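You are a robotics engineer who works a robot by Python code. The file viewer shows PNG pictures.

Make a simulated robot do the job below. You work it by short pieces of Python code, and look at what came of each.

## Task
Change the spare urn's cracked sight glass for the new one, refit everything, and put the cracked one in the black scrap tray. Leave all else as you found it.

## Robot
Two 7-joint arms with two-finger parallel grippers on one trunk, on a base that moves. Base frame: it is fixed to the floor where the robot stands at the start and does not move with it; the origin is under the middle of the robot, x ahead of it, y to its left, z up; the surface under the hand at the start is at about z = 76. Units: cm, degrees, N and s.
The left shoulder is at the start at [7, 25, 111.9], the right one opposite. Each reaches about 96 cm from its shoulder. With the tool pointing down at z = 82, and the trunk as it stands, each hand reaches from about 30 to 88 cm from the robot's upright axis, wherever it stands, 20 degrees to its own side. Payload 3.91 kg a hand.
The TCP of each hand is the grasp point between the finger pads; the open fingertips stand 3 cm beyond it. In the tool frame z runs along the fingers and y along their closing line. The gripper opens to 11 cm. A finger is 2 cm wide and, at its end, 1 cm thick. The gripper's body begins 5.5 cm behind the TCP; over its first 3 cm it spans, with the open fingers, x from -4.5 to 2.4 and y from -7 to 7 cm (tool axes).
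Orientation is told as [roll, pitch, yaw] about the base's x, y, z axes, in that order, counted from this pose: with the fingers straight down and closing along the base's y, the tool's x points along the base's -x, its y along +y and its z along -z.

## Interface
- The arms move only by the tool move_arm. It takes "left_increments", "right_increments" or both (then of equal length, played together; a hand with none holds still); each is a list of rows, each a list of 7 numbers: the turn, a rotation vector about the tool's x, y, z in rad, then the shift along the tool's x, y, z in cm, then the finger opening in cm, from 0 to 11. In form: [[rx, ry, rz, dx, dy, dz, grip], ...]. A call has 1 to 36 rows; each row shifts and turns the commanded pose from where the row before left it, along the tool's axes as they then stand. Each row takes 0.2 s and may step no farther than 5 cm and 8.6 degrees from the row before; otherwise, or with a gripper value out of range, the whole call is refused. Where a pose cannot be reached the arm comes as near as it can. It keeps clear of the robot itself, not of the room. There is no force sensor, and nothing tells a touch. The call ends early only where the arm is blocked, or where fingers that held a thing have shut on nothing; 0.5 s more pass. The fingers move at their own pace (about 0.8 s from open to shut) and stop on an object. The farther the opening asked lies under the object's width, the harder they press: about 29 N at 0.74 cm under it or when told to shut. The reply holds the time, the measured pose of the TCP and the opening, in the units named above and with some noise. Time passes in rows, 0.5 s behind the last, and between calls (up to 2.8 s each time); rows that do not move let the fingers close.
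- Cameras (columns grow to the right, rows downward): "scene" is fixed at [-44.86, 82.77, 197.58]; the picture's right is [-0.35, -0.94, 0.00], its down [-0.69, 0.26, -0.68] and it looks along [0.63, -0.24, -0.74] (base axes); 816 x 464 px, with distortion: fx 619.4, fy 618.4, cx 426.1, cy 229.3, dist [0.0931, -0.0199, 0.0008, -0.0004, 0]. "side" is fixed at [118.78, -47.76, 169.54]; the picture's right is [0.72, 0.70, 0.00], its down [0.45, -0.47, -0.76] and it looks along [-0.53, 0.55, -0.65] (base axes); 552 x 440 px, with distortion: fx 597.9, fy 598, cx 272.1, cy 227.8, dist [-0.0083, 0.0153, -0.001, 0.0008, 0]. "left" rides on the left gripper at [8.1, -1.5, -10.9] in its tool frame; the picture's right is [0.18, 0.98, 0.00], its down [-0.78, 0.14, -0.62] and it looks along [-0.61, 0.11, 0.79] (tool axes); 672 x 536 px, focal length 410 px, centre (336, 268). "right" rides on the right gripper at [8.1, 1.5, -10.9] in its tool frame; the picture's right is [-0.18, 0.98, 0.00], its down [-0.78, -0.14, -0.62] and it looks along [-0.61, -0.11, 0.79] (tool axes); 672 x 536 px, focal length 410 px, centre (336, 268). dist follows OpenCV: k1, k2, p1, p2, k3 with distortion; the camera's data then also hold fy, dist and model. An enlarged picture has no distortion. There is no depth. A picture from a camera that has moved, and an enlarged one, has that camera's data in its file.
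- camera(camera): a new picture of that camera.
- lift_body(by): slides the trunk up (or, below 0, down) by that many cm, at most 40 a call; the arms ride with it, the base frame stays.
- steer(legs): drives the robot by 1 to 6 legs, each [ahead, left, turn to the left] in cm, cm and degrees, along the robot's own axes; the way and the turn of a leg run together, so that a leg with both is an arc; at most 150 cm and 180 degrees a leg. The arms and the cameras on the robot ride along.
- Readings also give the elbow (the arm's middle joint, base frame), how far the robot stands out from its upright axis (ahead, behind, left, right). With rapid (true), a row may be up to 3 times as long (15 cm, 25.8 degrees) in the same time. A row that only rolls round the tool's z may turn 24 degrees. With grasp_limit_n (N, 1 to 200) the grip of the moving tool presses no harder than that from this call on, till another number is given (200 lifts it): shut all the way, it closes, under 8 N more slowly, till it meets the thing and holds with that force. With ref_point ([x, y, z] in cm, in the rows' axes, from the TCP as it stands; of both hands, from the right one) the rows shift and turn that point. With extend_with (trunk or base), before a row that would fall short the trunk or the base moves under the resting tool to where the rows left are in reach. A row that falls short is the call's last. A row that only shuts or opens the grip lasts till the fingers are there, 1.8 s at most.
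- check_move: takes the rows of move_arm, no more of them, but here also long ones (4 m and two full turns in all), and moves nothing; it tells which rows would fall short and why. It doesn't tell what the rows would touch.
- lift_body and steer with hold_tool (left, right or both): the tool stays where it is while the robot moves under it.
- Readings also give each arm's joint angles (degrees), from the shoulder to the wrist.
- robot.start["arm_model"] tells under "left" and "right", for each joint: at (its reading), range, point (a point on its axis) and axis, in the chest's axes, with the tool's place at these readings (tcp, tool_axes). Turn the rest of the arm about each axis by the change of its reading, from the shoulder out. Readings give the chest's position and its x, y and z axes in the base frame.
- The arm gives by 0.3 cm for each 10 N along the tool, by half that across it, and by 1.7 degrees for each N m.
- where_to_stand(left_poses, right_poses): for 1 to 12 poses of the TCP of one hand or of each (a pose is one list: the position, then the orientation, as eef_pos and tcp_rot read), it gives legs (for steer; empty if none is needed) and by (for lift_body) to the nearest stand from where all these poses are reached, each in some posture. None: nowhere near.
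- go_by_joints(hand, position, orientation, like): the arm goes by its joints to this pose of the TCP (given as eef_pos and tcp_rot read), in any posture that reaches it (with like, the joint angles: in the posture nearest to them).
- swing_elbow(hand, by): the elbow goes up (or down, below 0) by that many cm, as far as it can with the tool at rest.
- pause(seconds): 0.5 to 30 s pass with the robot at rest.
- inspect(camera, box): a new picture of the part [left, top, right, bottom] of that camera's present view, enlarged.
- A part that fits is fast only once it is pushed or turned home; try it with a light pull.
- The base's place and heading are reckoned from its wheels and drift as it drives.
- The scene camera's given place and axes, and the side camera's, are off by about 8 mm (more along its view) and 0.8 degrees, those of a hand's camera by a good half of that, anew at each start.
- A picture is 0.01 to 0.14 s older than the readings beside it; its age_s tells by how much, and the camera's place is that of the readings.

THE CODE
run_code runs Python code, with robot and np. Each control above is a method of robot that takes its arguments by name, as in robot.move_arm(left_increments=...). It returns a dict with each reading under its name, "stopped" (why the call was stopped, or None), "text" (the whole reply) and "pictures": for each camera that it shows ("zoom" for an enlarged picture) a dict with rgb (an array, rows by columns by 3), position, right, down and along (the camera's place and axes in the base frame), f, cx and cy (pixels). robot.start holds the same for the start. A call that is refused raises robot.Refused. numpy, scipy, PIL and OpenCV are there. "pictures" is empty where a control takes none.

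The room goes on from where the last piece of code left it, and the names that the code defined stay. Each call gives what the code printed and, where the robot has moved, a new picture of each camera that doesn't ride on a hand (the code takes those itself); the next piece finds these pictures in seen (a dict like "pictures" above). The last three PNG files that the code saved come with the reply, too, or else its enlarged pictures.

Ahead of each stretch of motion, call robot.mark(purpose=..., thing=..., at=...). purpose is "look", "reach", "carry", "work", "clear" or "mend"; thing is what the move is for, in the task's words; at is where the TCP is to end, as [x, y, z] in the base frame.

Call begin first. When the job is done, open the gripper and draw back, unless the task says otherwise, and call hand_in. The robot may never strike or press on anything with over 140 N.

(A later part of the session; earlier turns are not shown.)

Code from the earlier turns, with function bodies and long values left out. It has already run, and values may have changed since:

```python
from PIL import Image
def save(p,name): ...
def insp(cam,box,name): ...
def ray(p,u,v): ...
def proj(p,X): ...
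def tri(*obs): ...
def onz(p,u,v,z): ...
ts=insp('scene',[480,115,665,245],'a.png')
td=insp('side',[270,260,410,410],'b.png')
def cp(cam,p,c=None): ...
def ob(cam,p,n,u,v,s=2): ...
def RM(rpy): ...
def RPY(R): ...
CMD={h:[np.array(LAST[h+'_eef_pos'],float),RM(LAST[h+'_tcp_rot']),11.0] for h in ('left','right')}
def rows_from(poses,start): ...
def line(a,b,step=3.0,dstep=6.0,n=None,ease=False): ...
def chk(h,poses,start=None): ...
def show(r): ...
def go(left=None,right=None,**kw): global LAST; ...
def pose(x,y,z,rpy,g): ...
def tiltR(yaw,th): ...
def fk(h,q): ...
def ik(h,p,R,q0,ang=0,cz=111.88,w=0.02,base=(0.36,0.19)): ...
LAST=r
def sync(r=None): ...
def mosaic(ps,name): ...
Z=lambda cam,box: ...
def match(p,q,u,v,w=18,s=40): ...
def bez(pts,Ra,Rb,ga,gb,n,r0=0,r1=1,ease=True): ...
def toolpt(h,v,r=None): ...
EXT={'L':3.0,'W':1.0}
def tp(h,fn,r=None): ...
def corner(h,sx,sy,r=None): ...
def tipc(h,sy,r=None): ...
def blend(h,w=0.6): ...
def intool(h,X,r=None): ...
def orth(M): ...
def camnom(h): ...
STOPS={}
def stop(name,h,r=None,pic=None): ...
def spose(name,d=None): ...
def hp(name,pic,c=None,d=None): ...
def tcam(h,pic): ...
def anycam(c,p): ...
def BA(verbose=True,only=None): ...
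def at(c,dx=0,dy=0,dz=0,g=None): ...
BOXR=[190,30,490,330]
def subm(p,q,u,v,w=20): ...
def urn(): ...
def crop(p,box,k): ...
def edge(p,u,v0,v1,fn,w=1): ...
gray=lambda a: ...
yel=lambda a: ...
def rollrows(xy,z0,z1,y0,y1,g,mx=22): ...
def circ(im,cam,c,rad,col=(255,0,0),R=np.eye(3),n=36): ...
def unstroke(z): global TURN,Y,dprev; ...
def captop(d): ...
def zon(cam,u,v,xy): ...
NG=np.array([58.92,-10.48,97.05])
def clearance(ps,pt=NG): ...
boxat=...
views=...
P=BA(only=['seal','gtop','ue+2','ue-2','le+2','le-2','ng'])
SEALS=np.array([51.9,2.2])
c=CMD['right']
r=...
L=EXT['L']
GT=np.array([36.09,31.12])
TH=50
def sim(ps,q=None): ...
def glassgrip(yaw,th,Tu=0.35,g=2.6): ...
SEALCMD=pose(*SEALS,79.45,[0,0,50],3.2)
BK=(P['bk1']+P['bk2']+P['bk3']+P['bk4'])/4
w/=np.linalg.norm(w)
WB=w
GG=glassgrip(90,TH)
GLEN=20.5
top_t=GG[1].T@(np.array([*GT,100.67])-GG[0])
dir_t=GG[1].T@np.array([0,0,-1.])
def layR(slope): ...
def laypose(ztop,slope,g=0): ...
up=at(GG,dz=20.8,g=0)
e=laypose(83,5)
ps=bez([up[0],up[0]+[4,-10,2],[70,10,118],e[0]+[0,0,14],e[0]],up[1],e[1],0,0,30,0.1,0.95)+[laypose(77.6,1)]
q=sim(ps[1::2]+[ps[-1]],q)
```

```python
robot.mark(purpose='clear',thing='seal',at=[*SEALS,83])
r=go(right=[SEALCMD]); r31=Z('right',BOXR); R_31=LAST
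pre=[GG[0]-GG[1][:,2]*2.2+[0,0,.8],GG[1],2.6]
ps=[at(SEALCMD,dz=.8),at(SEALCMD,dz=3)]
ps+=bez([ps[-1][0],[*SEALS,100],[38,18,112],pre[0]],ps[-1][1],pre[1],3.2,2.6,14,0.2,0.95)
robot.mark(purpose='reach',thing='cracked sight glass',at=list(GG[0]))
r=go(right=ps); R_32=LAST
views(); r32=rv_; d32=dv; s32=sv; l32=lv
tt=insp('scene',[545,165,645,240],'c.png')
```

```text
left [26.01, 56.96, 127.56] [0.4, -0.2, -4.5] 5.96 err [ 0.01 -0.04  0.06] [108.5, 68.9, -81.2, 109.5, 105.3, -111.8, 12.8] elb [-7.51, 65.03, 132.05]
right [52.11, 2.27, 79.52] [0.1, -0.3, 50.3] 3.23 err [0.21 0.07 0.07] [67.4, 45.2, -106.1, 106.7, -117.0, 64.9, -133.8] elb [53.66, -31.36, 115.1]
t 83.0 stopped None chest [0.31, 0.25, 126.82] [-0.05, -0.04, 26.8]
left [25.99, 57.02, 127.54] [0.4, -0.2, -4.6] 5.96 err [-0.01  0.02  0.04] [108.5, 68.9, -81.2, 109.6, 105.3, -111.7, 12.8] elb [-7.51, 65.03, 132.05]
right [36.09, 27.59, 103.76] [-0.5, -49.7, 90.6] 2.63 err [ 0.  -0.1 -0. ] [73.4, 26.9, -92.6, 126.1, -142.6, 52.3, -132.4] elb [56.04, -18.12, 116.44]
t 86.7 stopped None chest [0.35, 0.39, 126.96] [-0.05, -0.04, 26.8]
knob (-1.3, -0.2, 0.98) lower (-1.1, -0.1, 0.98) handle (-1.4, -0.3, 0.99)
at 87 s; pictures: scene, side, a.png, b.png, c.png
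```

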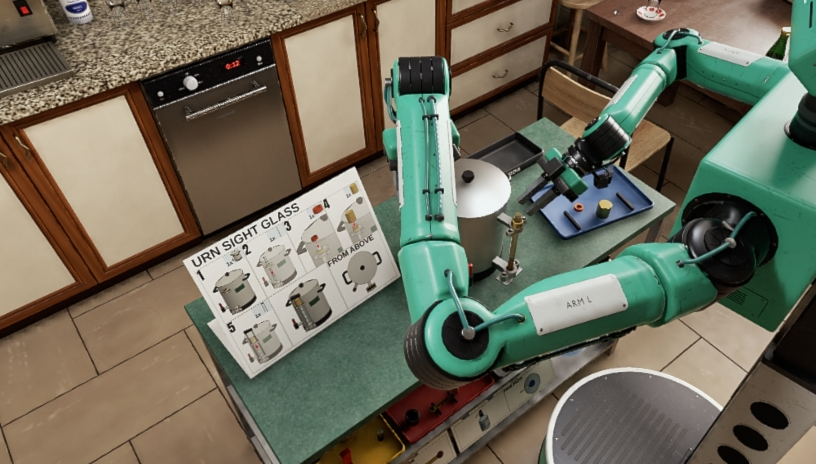

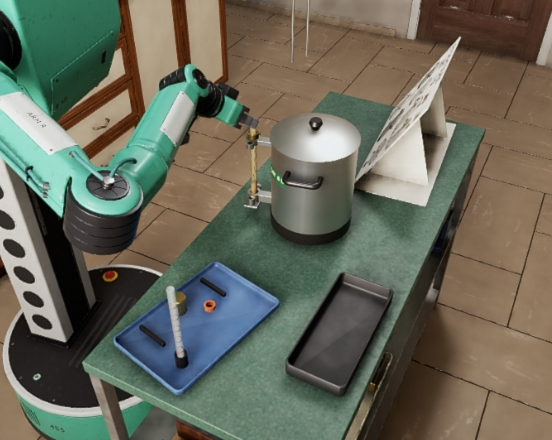

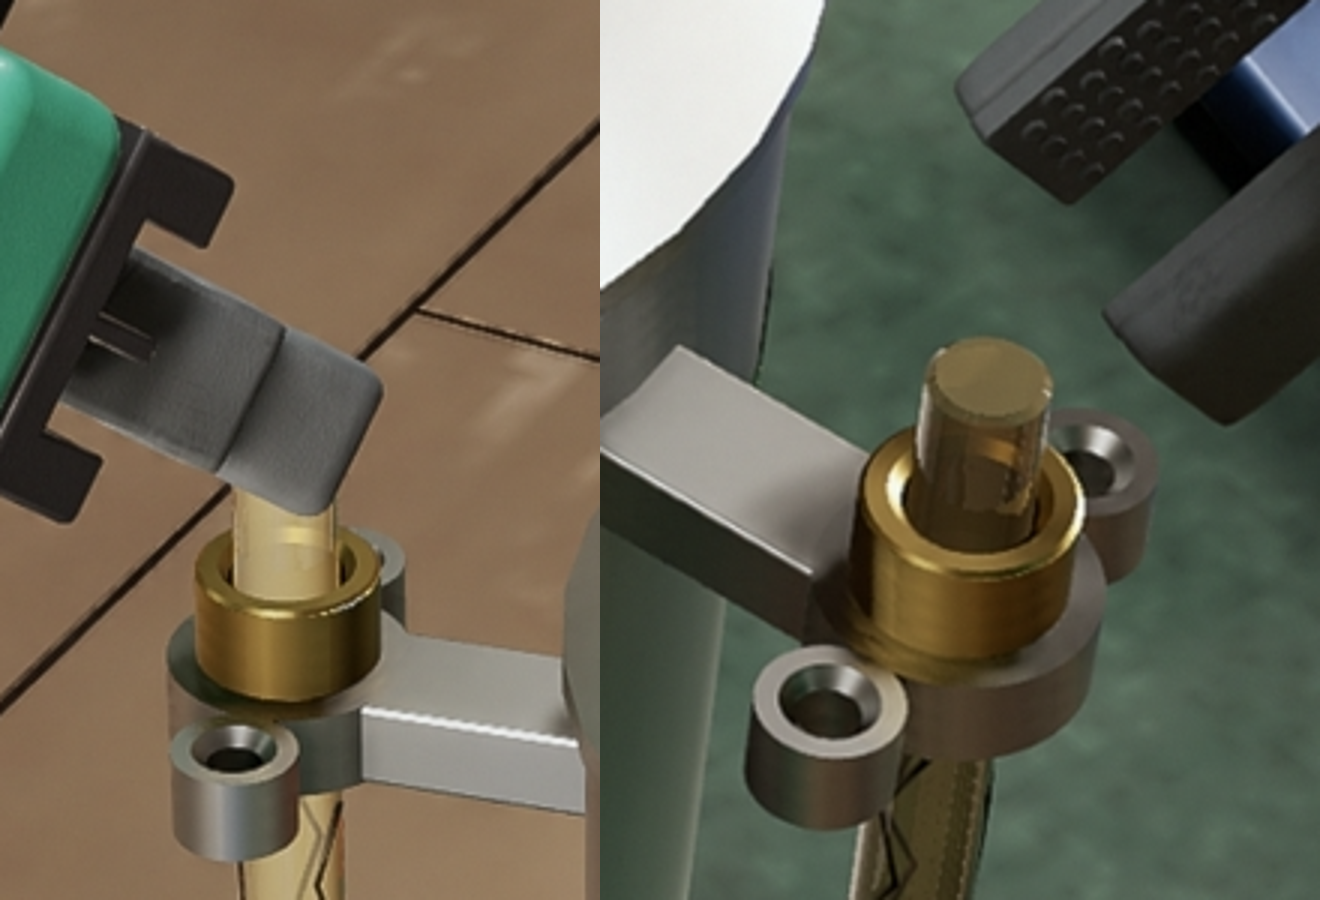

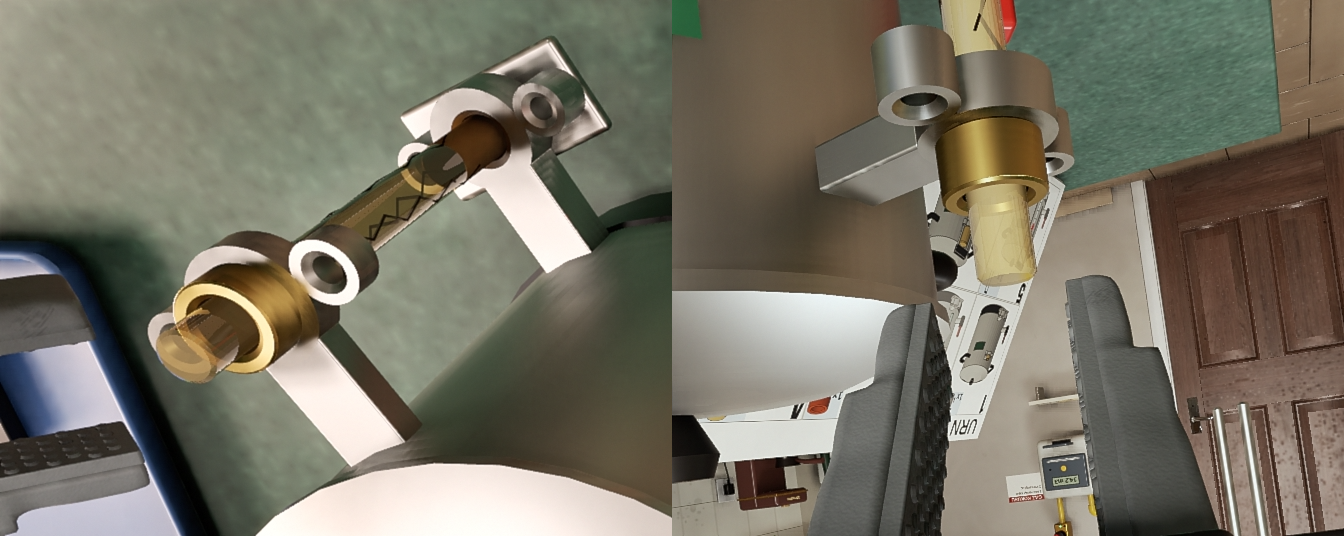

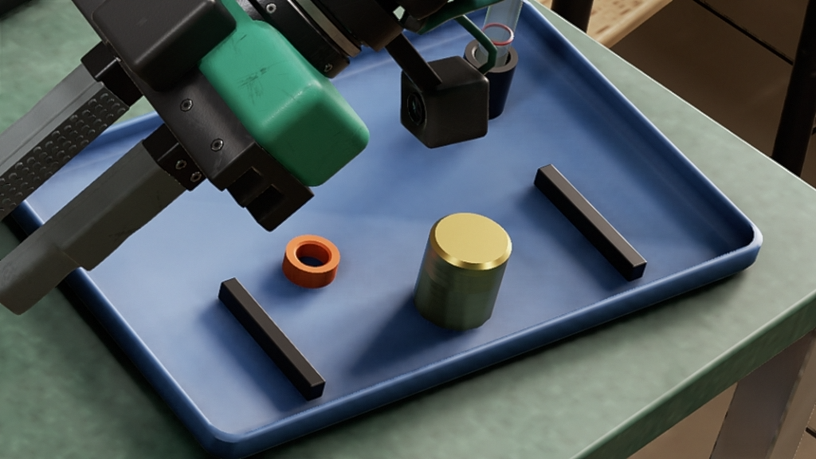

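```python
stop('R32','right',R_32,r32); STOPS['R32']['g']=2.61
ob('R32',r32,'gtop',334,276,2);ob('R32',r32,'ue-2',247,105,1.5);ob('R32',r32,('R32',1,-1),261,303.5,1.5);ob('R32',r32,('R32',1,1),393,280,1.5)
ob('scene',s32,('R32',-1,-1),427.7,176.7,1);ob('scene',s32,('R32',1,-1),456,198.7,1)
ob('L26',l32,('R32',1,-1),122,421,2.5)
ob('R32',r32,'boss',996.5-672,194,2);ob('scene',s32,'boss',300+373/3-.3,130+497/3-.3,1.2);ob('L26',l32,'boss',226,329,2);ob('side',d32,'boss',170+288/3-.3,100+570/3-.3,1.2)
P=BA(only=['seal','gtop','boss','ue+2','ue-2','le+2','le-2','ng','r2a','bk1','bk3'])
p,R=spose('R32'); print('tip',p+R[:,2]*EXT['L'])
```

```text
scene [ 0.155  0.375  0.692  0.068 -0.082  0.091] [0.232 0.28  0.399 0.124 0.107 0.12 ]
side [-0.023  0.045  0.739 -0.488 -0.029  0.043] [0.26  0.31  0.301 0.139 0.118 0.107]
left [ 0.595 -0.185  0.951 -0.163 -0.459  0.33 ] [0.023 0.044 0.06  0.074 0.074 0.08 ]
right [-0.244 -0.283  0.763 -0.288  0.453  0.145] [0.036 0.048 0.079 0.11  0.138 0.156]
{'L': 3.137, 'W': 0.958} [0.061 0.009]
R26 [ 36.102  31.176 104.592] [-0.291 -0.077 90.004] [-0.008  0.001  0.042  0.004  0.006  0.015]
L26 [ 25.926  57.025 127.566] [ 0.385 -0.209 -4.641] [-0.031 -0.033  0.009 -0.03   0.021 -0.073]
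R32 [ 36.187  27.69  103.722] [ -0.444 -49.705  90.575] [ 0.093  0.026 -0.006 -0.002 -0.009 -0.008]
bk1 [74.13  1.71 79.15] [0.24 0.21 0.32]
bk3 [77.48 29.63 79.33] [0.28 0.39 0.48]
boss [36.06 31.11 98.38] [0.04 0.04 0.07]
gtop [ 36.07  31.1  100.28] [0.03 0.03 0.06]
le+2 [34.87 33.28 81.79] [0.04 0.04 0.1 ]
le-2 [37.21 29.   81.78] [0.04 0.04 0.1 ]
ng [ 58.89 -10.45  96.71] [0.07 0.07 0.11]
r2a [ 53.26 -10.31  77.21] [0.13 0.07 0.18]
seal [36.06 31.11 99.37] [0.03 0.03 0.07]
ue+2 [34.87 33.28 97.05] [0.04 0.04 0.07]
ue-2 [37.22 29.   97.08] [0.03 0.04 0.06]
big 66 scene ('L2', 0, -1) 282 98 [-1.764 -8.618]
big 123 L26 ('R26', 1, -1) 150 440 [-3.601 -0.247]
big 145 R32 ('R32', 1, 1) 393 280 [-2.779  0.913]
tip [ 36.187  30.083 101.693]
at 87 s; pictures: none, as the robot has not moved
```

```python
L=EXT['L']; GT=np.array([36.06,31.11]); GTOP=100.28; BOSS=98.38; FLOOR=76.2
def glassgrip(yaw,th,Tu=0.4,g=2.2):
    R=tiltR(yaw,th); u=np.array([np.cos(np.radians(yaw)),np.sin(np.radians(yaw)),0])
    T=np.array([*GT,BOSS+0.25+0.96*np.sin(np.radians(th))])+u*Tu
    return [T-R[:,2]*L,R,g]
GG=glassgrip(90,TH)
OFF=spose('R32')[0]-CMD['right'][0]; print(OFF)
CMD['right'][0]=spose('R32')[0].copy(); CMD['right'][1]=spose('R32')[1].copy()
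r=go(right=line(CMD['right'],GG,n=4,ease=True)); R_33=LAST
views(); r33=rv_
im=r33['rgb'].astype('uint8').copy(); tc=tcam('right',r33)
circ(im,tc,GG[1].T@(np.array([*GT,GTOP])-GG[0]),.72,R=GG[1].T); circ(im,tc,GG[1].T@(np.array([*GT,BOSS])-GG[0]),1.2,R=GG[1].T); Image.fromarray(im).save('c.png')
```

```text
[ 0.097  0.004 -0.038]
left [25.99, 57.0, 127.55] [0.5, -0.1, -4.5] 5.96 err [-0.01  0.    0.05] [108.5, 68.9, -81.2, 109.6, 105.3, -111.7, 12.8] elb [-7.51, 65.03, 132.05]
right [36.08, 29.07, 101.48] [0.0, -50.3, 89.8] 2.33 err [ 0.02 -0.04  0.1 ] [70.6, 25.0, -93.4, 123.0, -146.2, 51.0, -132.0] elb [55.48, -17.04, 114.6]
t 87.8 stopped None chest [0.34, 0.37, 126.96] [-0.05, -0.04, 26.8]
knob (-1.3, -0.2, 0.98) lower (-1.1, -0.1, 0.98) handle (-1.4, -0.3, 0.98)
at 88 s; pictures: scene, side, a.png, b.png, c.png
```

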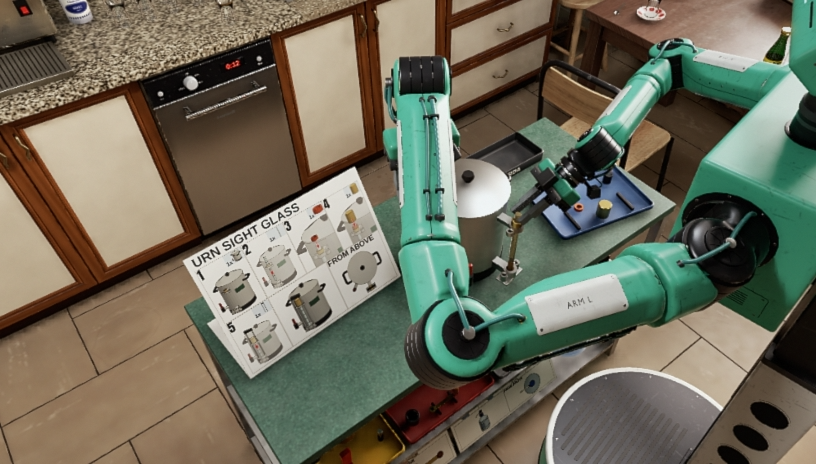

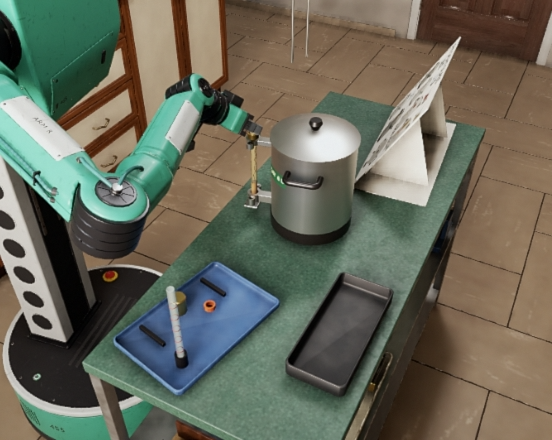

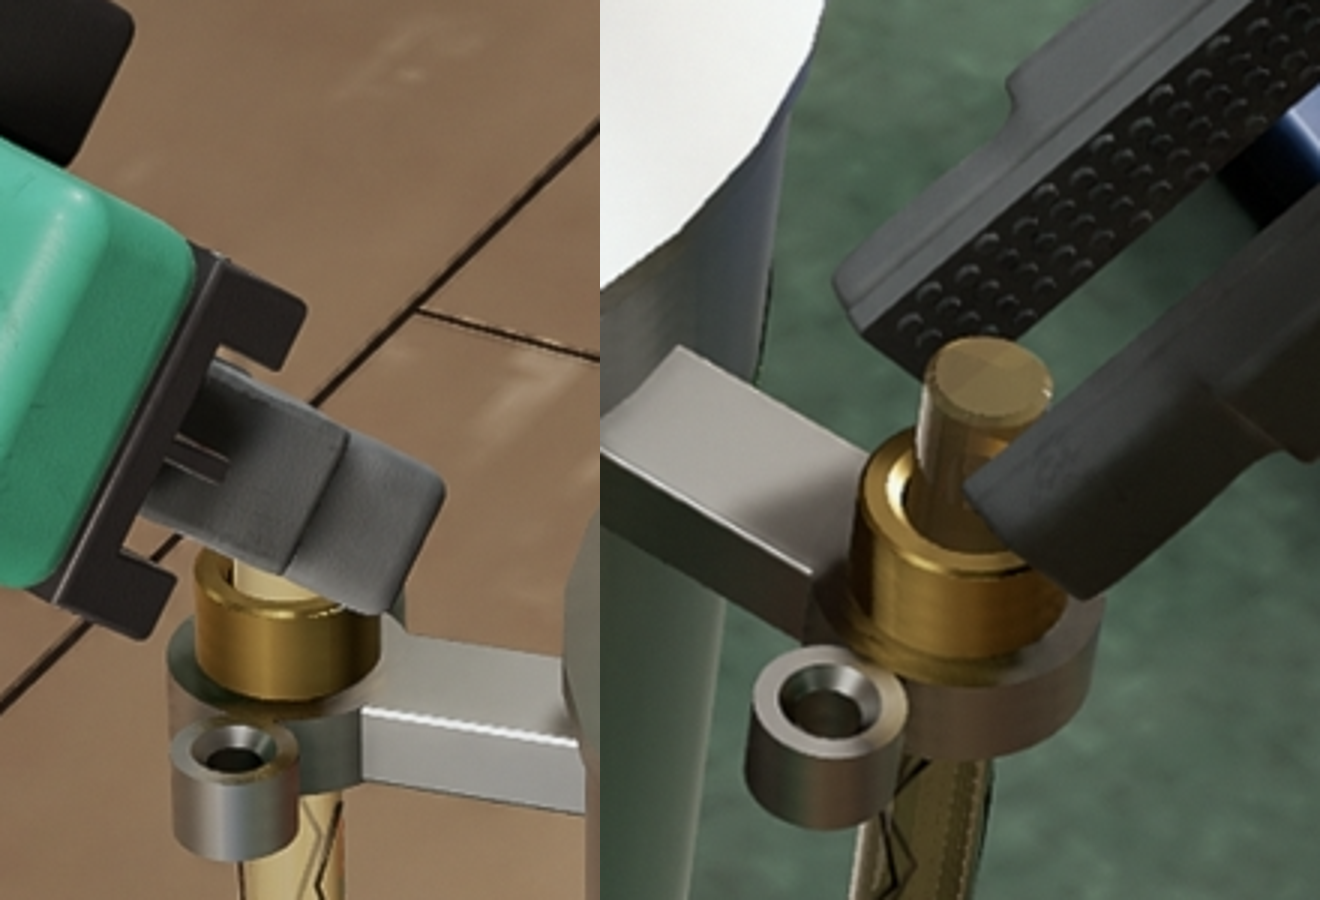

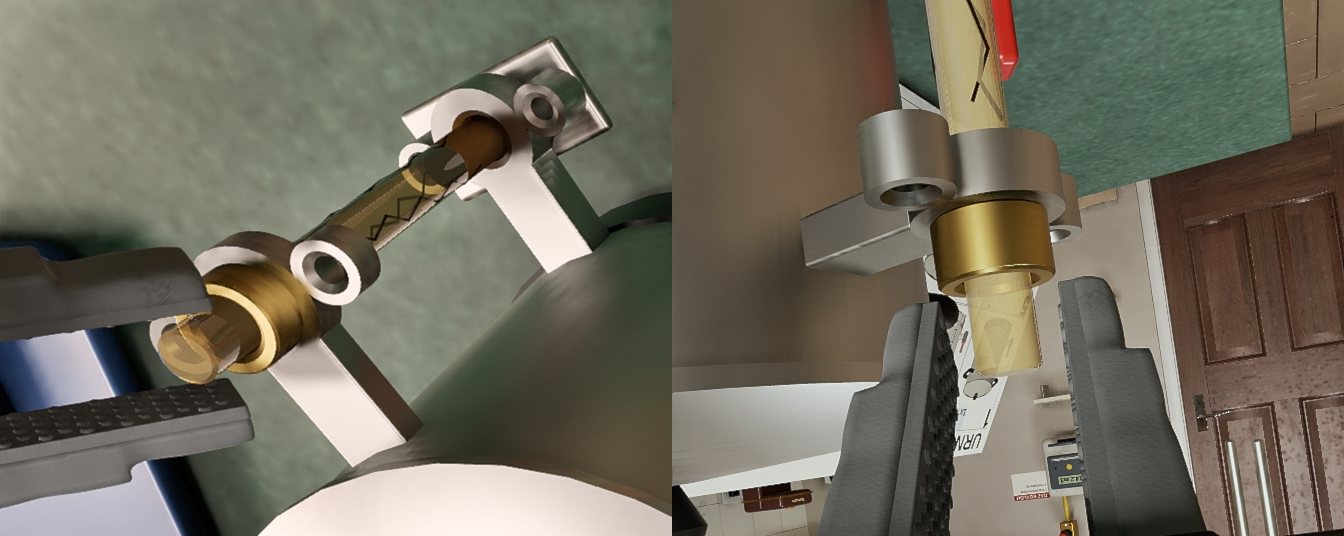

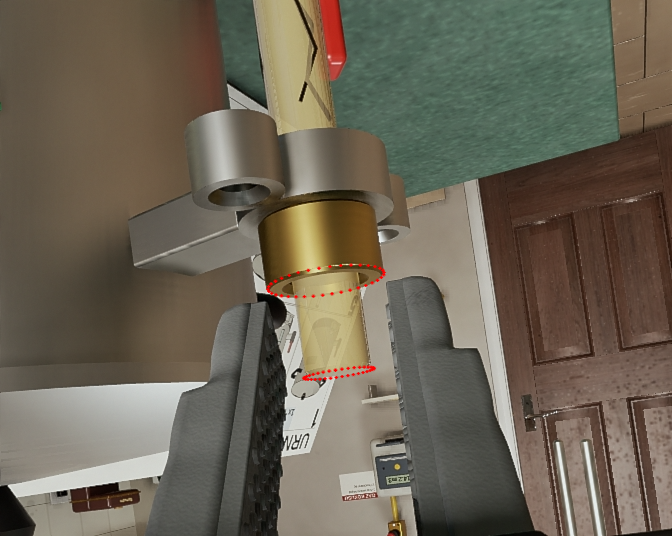

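```python
GG=at(GG,0.03,0,-0.05)
r=go(right=[at(GG,g=0)],grasp_limit_n=14); r34=Z('right',BOXR)
robot.mark(purpose='work',thing='cracked sight glass',at=list(GG[0]+[0,0,21]))
r=go(right=[at(GG,dz=z,g=0) for z in (.2,.5,.8)]); R_35=LAST
views(); r35=rv_
```

```text
left [25.99, 56.99, 127.55] [0.5, -0.1, -4.5] 5.96 err [-0.01 -0.01  0.05] [108.5, 68.9, -81.2, 109.6, 105.3, -111.7, 12.8] elb [-7.51, 65.03, 132.05]
right [36.02, 29.16, 101.39] [0.0, -50.3, 89.8] 1.31 err [-0.07  0.05  0.06] [70.5, 25.1, -93.4, 123.1, -146.3, 51.1, -131.9] elb [55.48, -17.04, 114.6]
t 88.8 stopped None chest [0.34, 0.36, 126.96] [-0.05, -0.04, 26.8]
left [25.98, 57.0, 127.55] [0.5, -0.1, -4.5] 5.96 err [-0.02  0.    0.05] [108.5, 68.9, -81.2, 109.6, 105.3, -111.7, 12.8] elb [-7.51, 65.03, 132.05]
right [36.12, 29.09, 102.13] [0.0, -50.3, 89.8] 1.31 err [ 0.03 -0.02 -0.  ] [71.3, 25.2, -93.0, 123.5, -145.3, 51.4, -132.0] elb [55.34, -17.26, 115.11]
t 89.6 stopped None chest [0.34, 0.37, 126.96] [-0.05, -0.04, 26.8]
knob (-1.3, -0.2, 0.98) lower (-1.1, -0.1, 0.98) handle (-1.4, -0.3, 0.99)
at 90 s; pictures: scene, side, a.png, b.png
```

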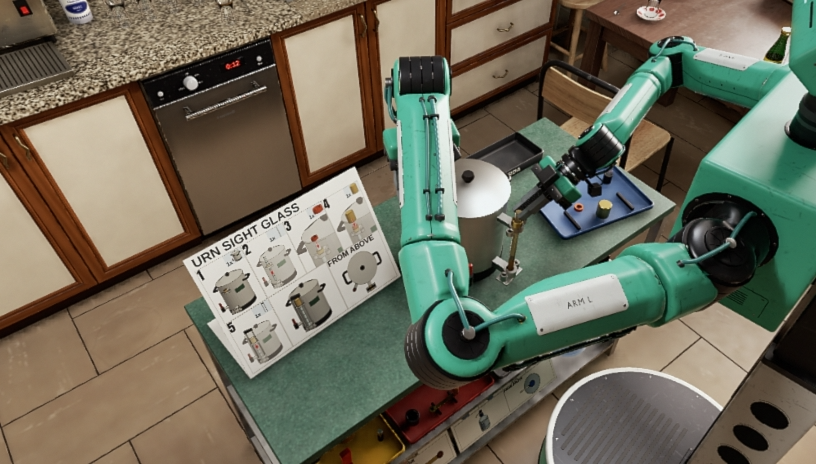

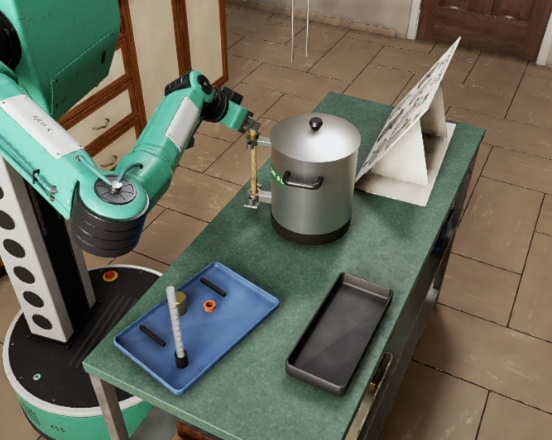

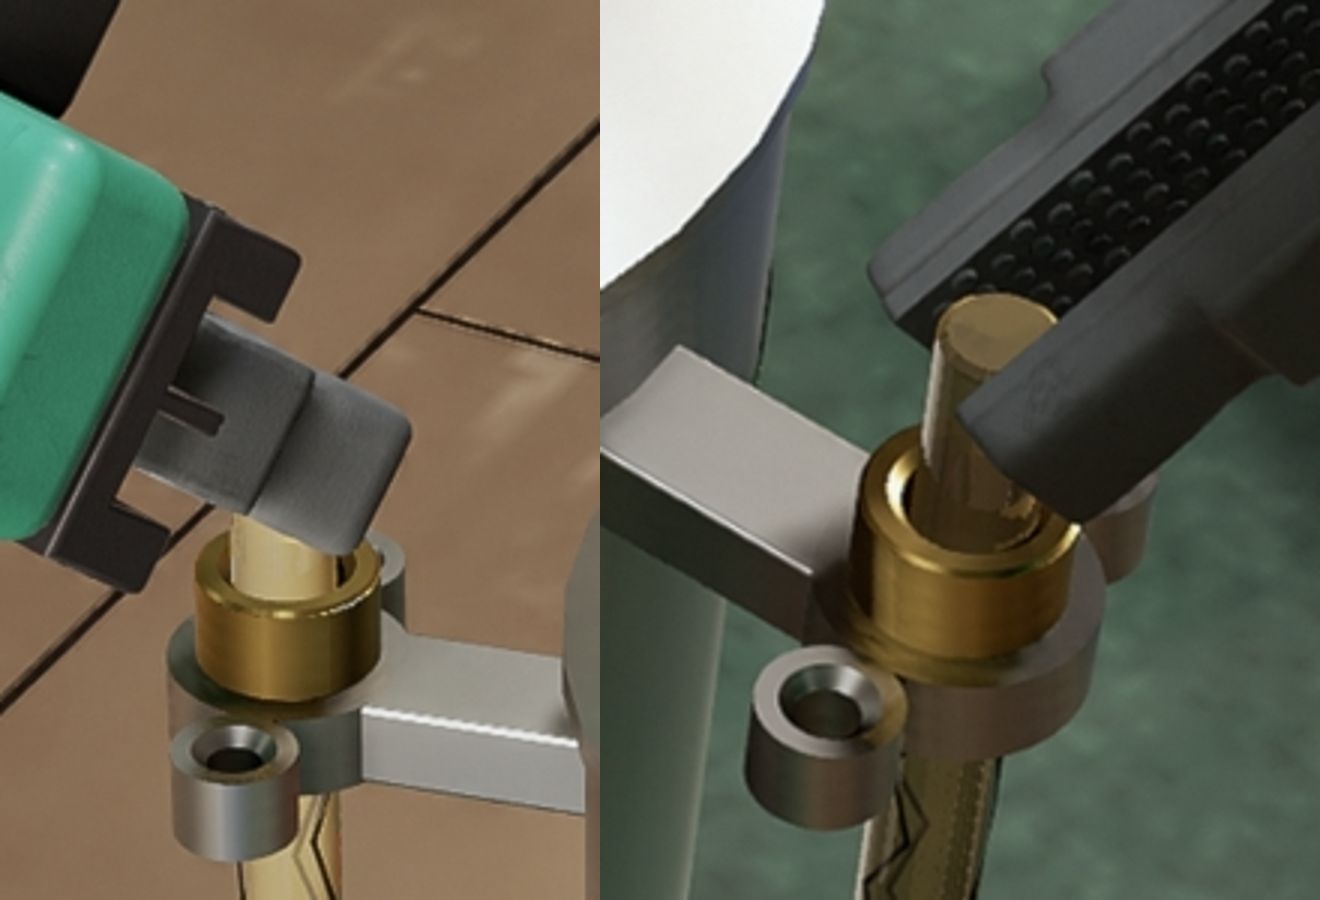

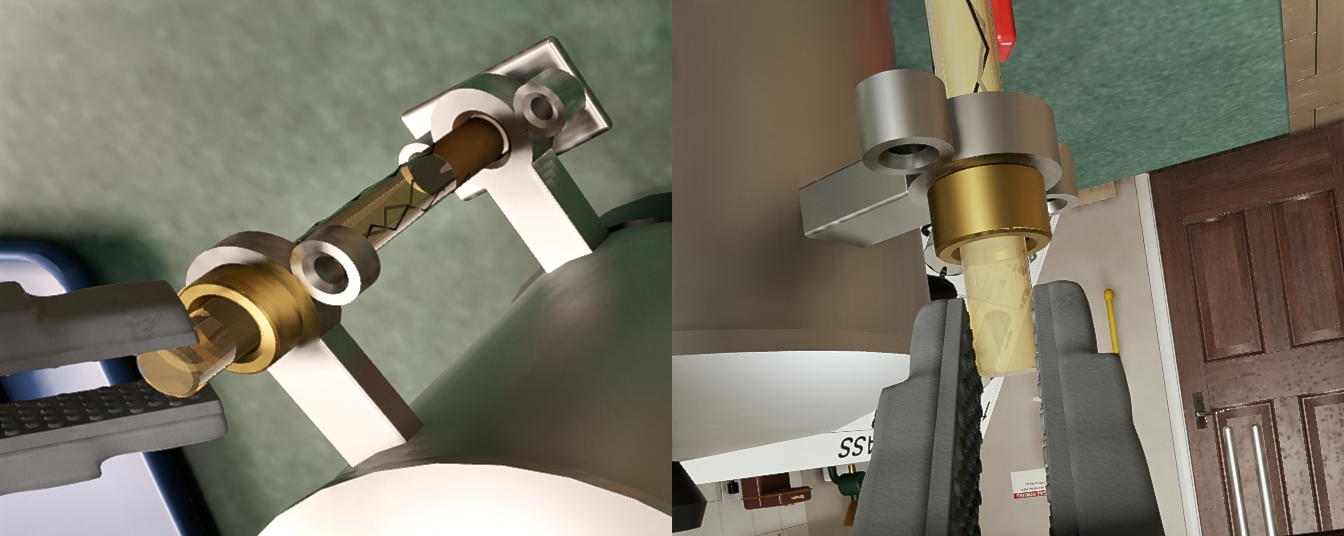

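```python
GG=at(GG,0,0.05,0)
r=go(right=[at(GG,dz=z,g=0) for z in (1.4,2.2,3.2,4.4,5.8,7.4,9.2,11,12.8,14.6,16.4,18.2,19.8,21)]); R_36=LAST
views(); d36=dv; s36=sv; l36=lv
r36=robot.camera(camera='right')['pictures']['right']; l36b=Z('left',[80,50,190,140]); mosaic([r36,l36b],'c.png')
```

```text
left [25.99, 57.01, 127.55] [0.5, -0.1, -4.5] 5.96 err [-0.01  0.01  0.05] [108.6, 68.8, -81.2, 109.5, 105.3, -111.9, 12.8] elb [-7.51, 65.03, 132.05]
right [36.07, 29.04, 122.66] [-0.1, -50.3, 89.8] 1.31 err [-0.02 -0.12  0.33] [93.5, 24.1, -79.4, 125.8, -115.0, 59.9, -133.3] elb [57.26, -15.5, 129.6]
t 93.0 stopped None chest [0.26, 0.38, 126.85] [-0.05, -0.04, 26.8]
knob (-1.3, -0.2, 0.98) lower (-1.1, -0.1, 0.98) handle (-1.4, -0.2, 0.98)
at 93 s; pictures: scene, side, a.png, b.png, c.png
```

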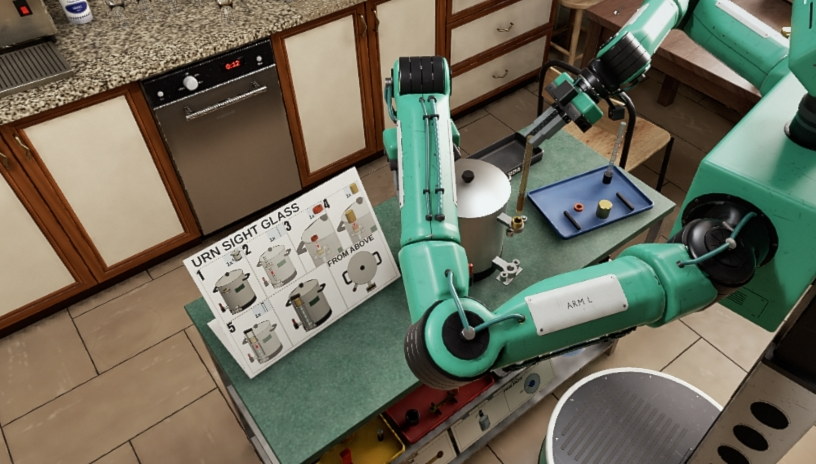

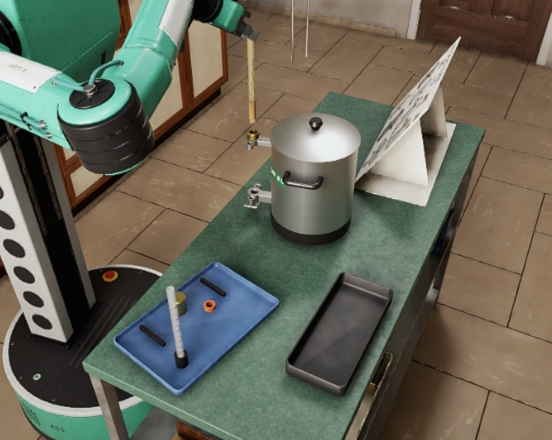

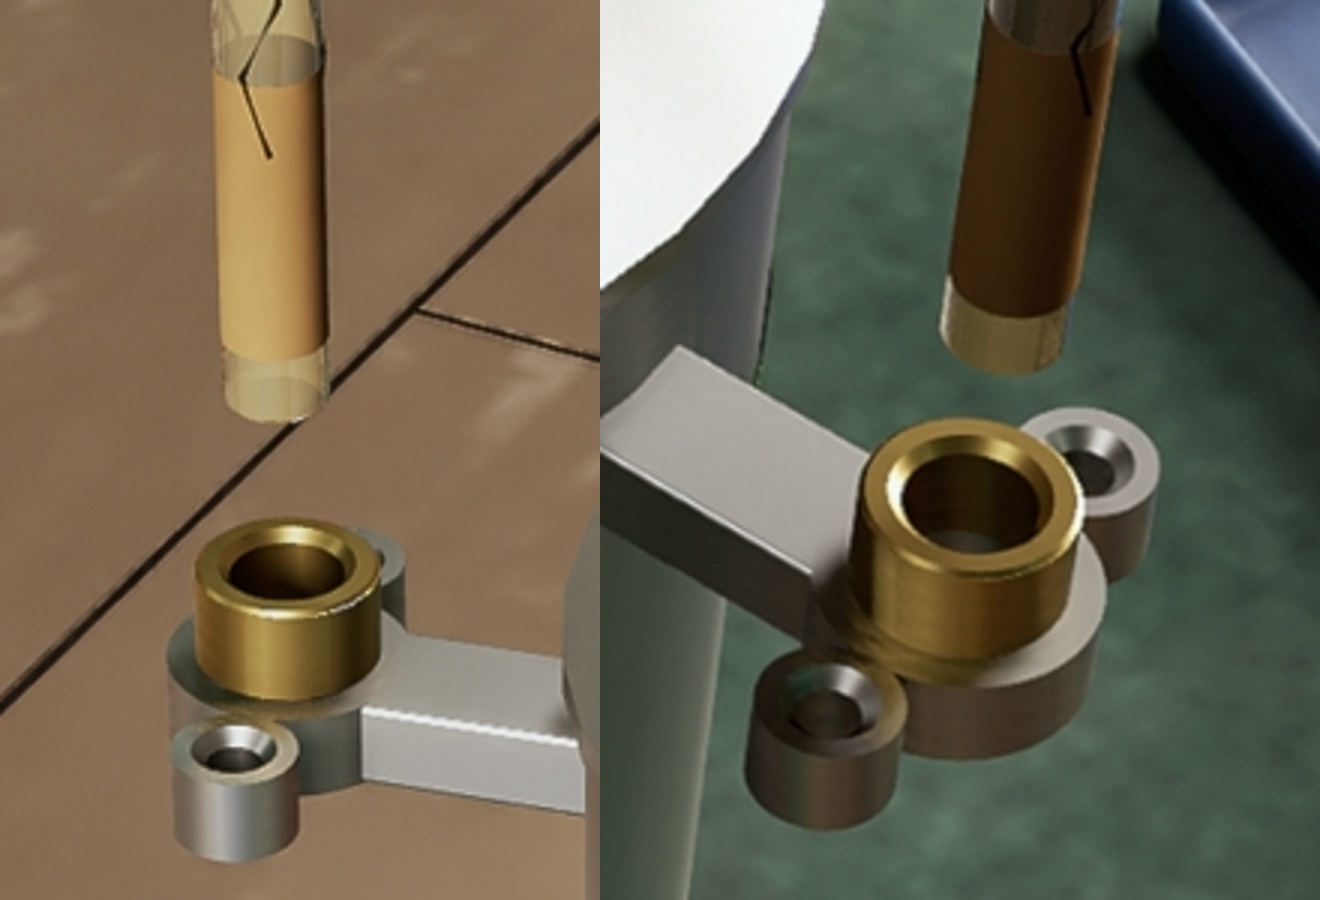

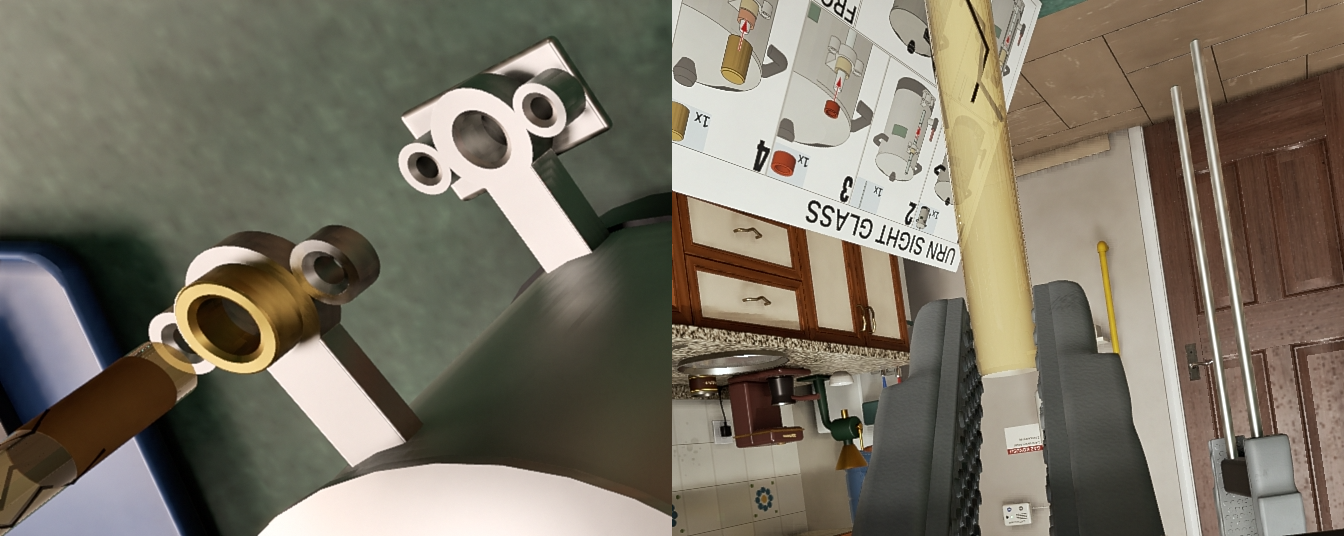

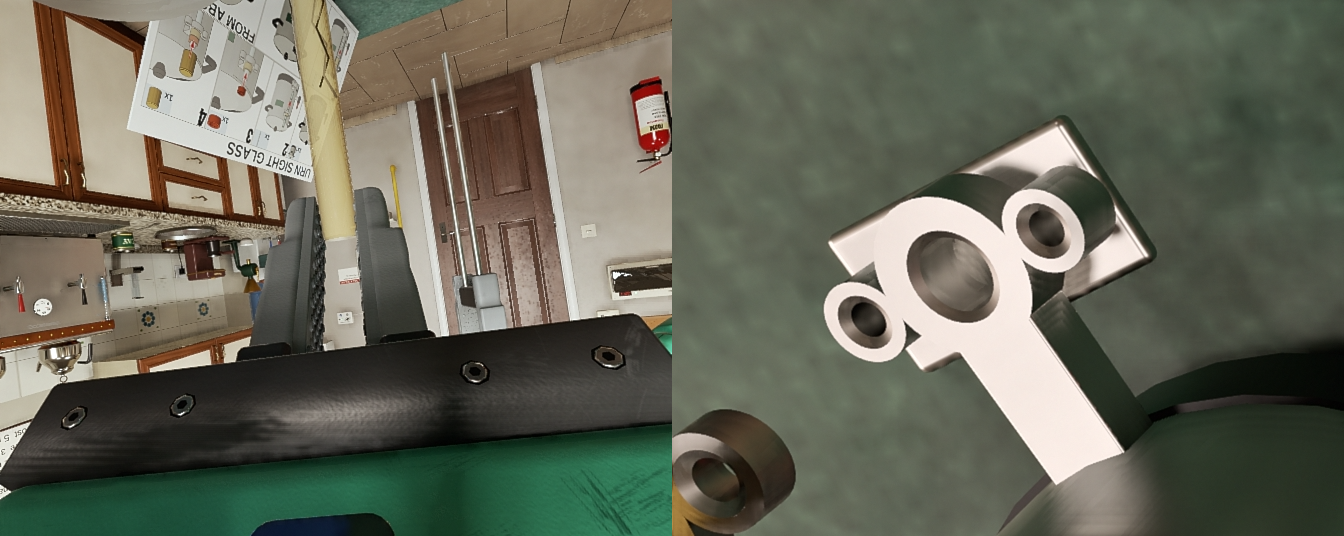

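```python
gb,e_=tri((cp('side',d36),262,231),(cp('scene',s36),433.7,239.7),(hp('L26',l36),168,368)); print(gb,e_)
bot_t=intool('right',gb); top_t=GG[1].T@(np.array([*GT,GTOP])-[36.06,29.13,101.39]); GLEN=np.linalg.norm(bot_t-top_t); dir_t=(bot_t-top_t)/GLEN; print(top_t,bot_t,GLEN,np.degrees(np.arctan2(dir_t[0],dir_t[2])))
print('black floor',zon(cp('side',td),287,403,P['bk2'][:2]),zon(cp('side',td),117,335,P['bk1'][:2]),zon(cp('scene',ts),305,158,P['bk1'][:2]))
BK=(P['bk1']+P['bk2']+P['bk3']+P['bk4'])/4
up=CMD['right']; e=laypose(82.5,8)
ps=bez([up[0],up[0]+[5,-14,4],[72,4,126],e[0]+[0,-1,18],e[0]],up[1],e[1],0,0,30,0.12,0.97)
print([tuple((p+R@bot_t).round().astype(int).tolist()) for p,R,g in ps])
rr=rows_from(ps,up); print(max(np.degrees(np.linalg.norm(x[:3])) for x in rr),max(np.linalg.norm(x[3:6]) for x in rr))
r=chk('right',ps+[laypose(80,6),laypose(77.4,1.5)])
```

```text
[ 36.    31.1  101.05] [0.01, 0.02, 0.02]
[-0.422  0.     2.23 ] [15.31  0.1  15.39] 20.510909937620188 50.08842520833543
black floor [85.03  5.15 76.23] [74.13  1.72 75.92] [74.07  1.62 75.93]
[(37, 30, 101), (37, 29, 101), (38, 27, 102), (40, 25, 102), (41, 24, 102), (41, 22, 102), (42, 21, 103), (43, 19, 103), (43, 18, 103), (44, 17, 103), (45, 16, 103), (47, 16, 103), (48, 16, 103), (49, 16, 102), (51, 16, 102), (53, 16, 101), (55, 17, 100), (57, 18, 99), (59, 19, 98), (61, 20, 96), (63, 21, 95), (64, 22, 93), (66, 23, 91), (68, 24, 89), (69, 25, 88), (71, 25, 86), (72, 26, 84), (73, 26, 83), (74, 27, 81), (74, 27, 80)]
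8.212187804880921 3.1193924757765403
every row is in reach
at 93 s; pictures: scene, side
```

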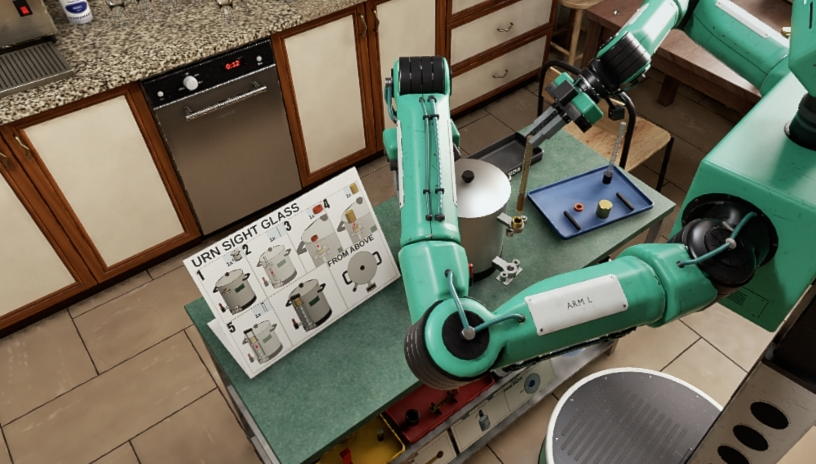

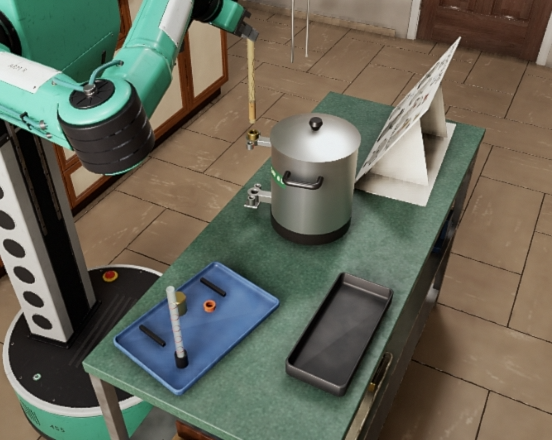

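```python
robot.mark(purpose='carry',thing='cracked sight glass',at=list(laypose(77.4,1.5)[0]))
r36z=rv_
r=go(right=ps[:22]); z=Z('right',BOXR); m=match(r36z,z,305,60,22,40); print(m)
if abs(m[0])<3 and abs(m[1])<3 and m[2]>0.5:
    r=go(right=ps[22:])
R_37=LAST
r37=robot.camera(camera='right')['pictures']['right']; z2=Z('right',BOXR); mosaic([r37,z2],'a.png'); print(match(r36z,z2,305,60,22,40))
d37=insp('side',[270,260,410,410],'b.png'); s37=insp('scene',[455,105,575,195],'c.png')
```

```text
left [25.95, 56.89, 127.51] [0.4, -0.2, -4.7] 5.96 err [-0.05 -0.11  0.01] [108.6, 69.0, -81.2, 109.6, 105.3, -111.8, 12.8] elb [-7.49, 65.09, 132.37]
right [76.73, 5.75, 100.76] [24.4, 20.6, -33.8] 1.31 err [-0.03 -0.06 -0.11] [75.8, 49.8, -82.0, 78.6, -76.6, 61.4, -93.0] elb [54.09, -33.79, 120.46]
t 97.9 stopped None chest [0.5, 0.15, 126.91] [-0.05, -0.04, 26.8]
(np.int64(-11), np.int64(-33), 0.63)
(np.int64(-11), np.int64(-33), 0.63)
at 98 s; pictures: scene, side, a.png, b.png, c.png
```

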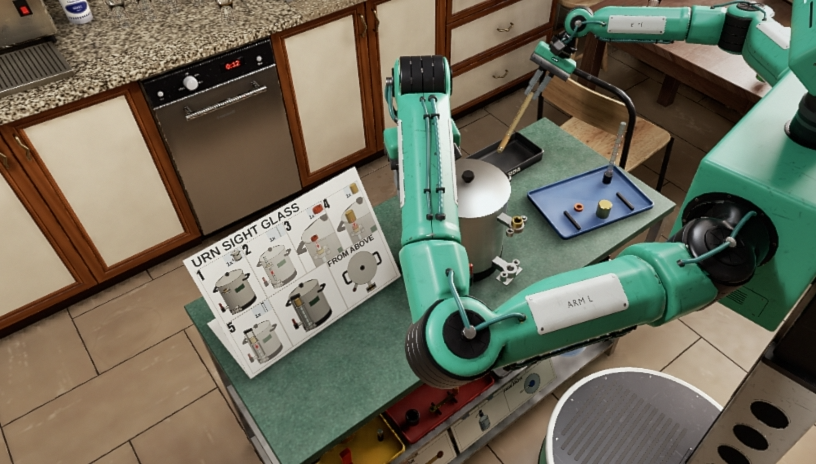

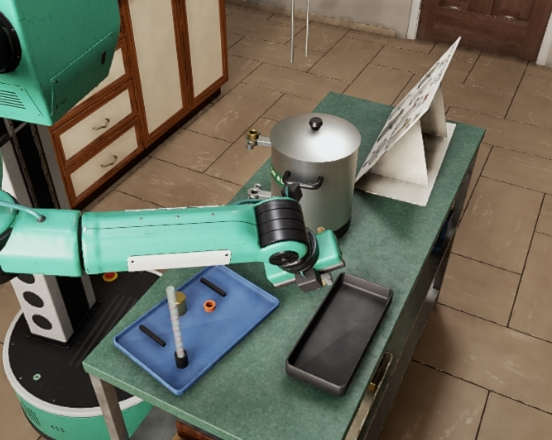

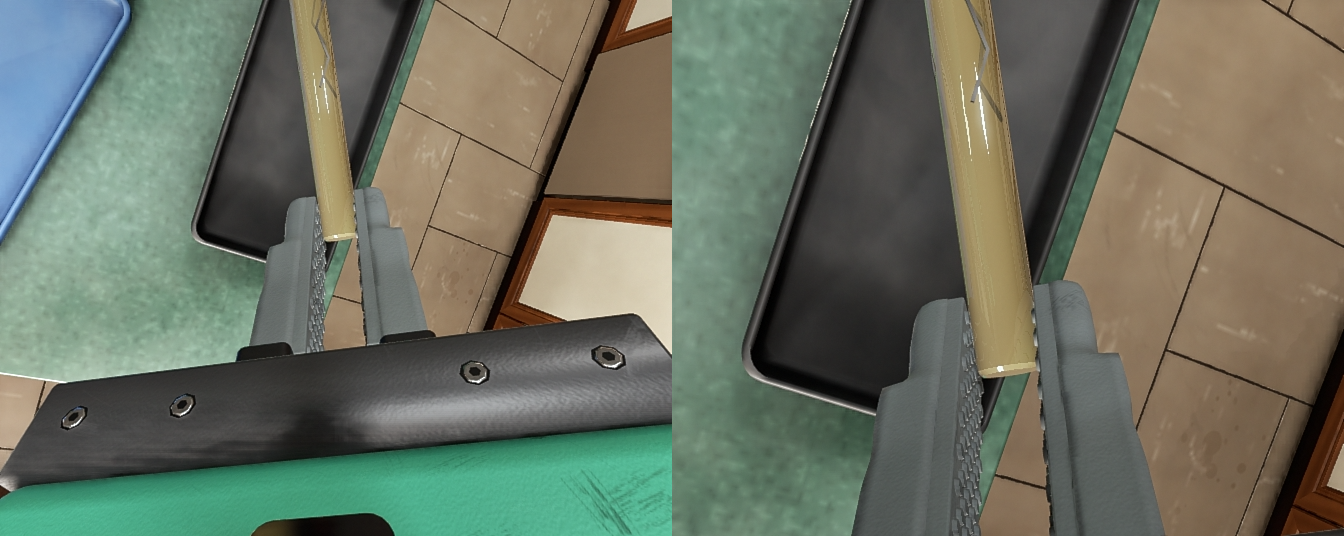

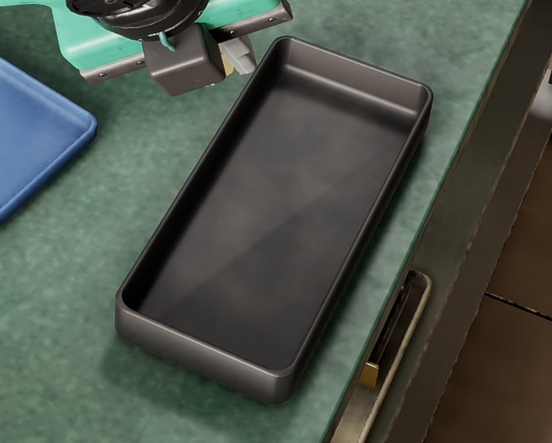

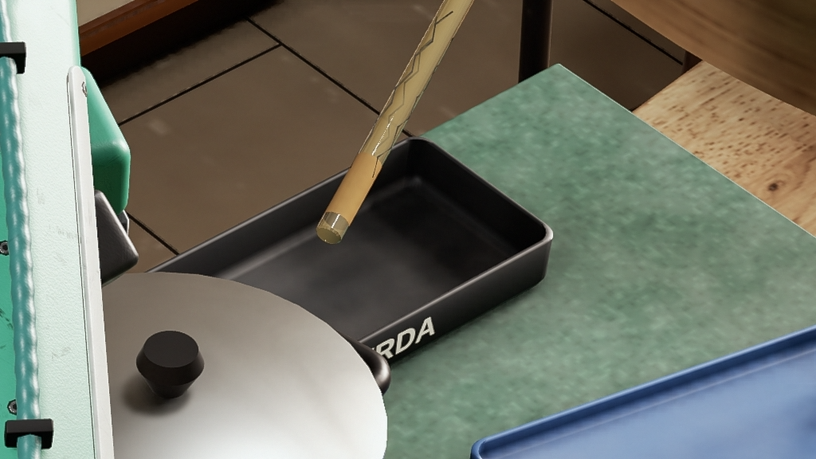

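```python
print(proj(cp('scene',s37),toolpt('right',bot_t)))
sh=-WB*0.4
def lay(z,s,g=0):
    a=laypose(z,s,g); a[0]=a[0]+sh; return a
ps2=[[p+sh*min(1,(i+1)/6),R,g] for i,(p,R,g) in enumerate(ps[22:])]+[lay(80.9,6.5),lay(79.6,5)]
r=go(right=ps2); R_38=LAST
d38=insp('side',[270,260,410,410],'b.png'); s38=insp('scene',[455,105,575,195],'c.png')
r38=robot.camera(camera='right')['pictures']['right']; l38=Z('left',[0,245,110,330]); mosaic([r38,l38],'a.png')
print(toolpt('right',bot_t),proj(cp('side',d38),toolpt('right',bot_t)),toolpt('right',top_t))
```

```text
[326.9   232.828]
left [25.98, 56.93, 127.49] [0.4, -0.3, -4.6] 5.96 err [-0.02 -0.07 -0.01] [108.6, 69.0, -81.2, 109.6, 105.3, -111.8, 12.8] elb [-7.49, 65.09, 132.37]
right [79.49, 5.89, 81.66] [-0.1, 35.3, -73.8] 1.31 err [-0.09  0.1  -0.01] [61.4, 34.4, -79.4, 45.4, -64.8, 60.8, -85.0] elb [53.77, -24.43, 110.75]
t 101.0 stopped None chest [0.53, 0.18, 126.91] [-0.05, -0.04, 26.8]
[73.593 26.45  77.947] [353.843 100.091] [79.223  6.795 79.596]
at 101 s; pictures: scene, side, b.png, c.png, a.png
```

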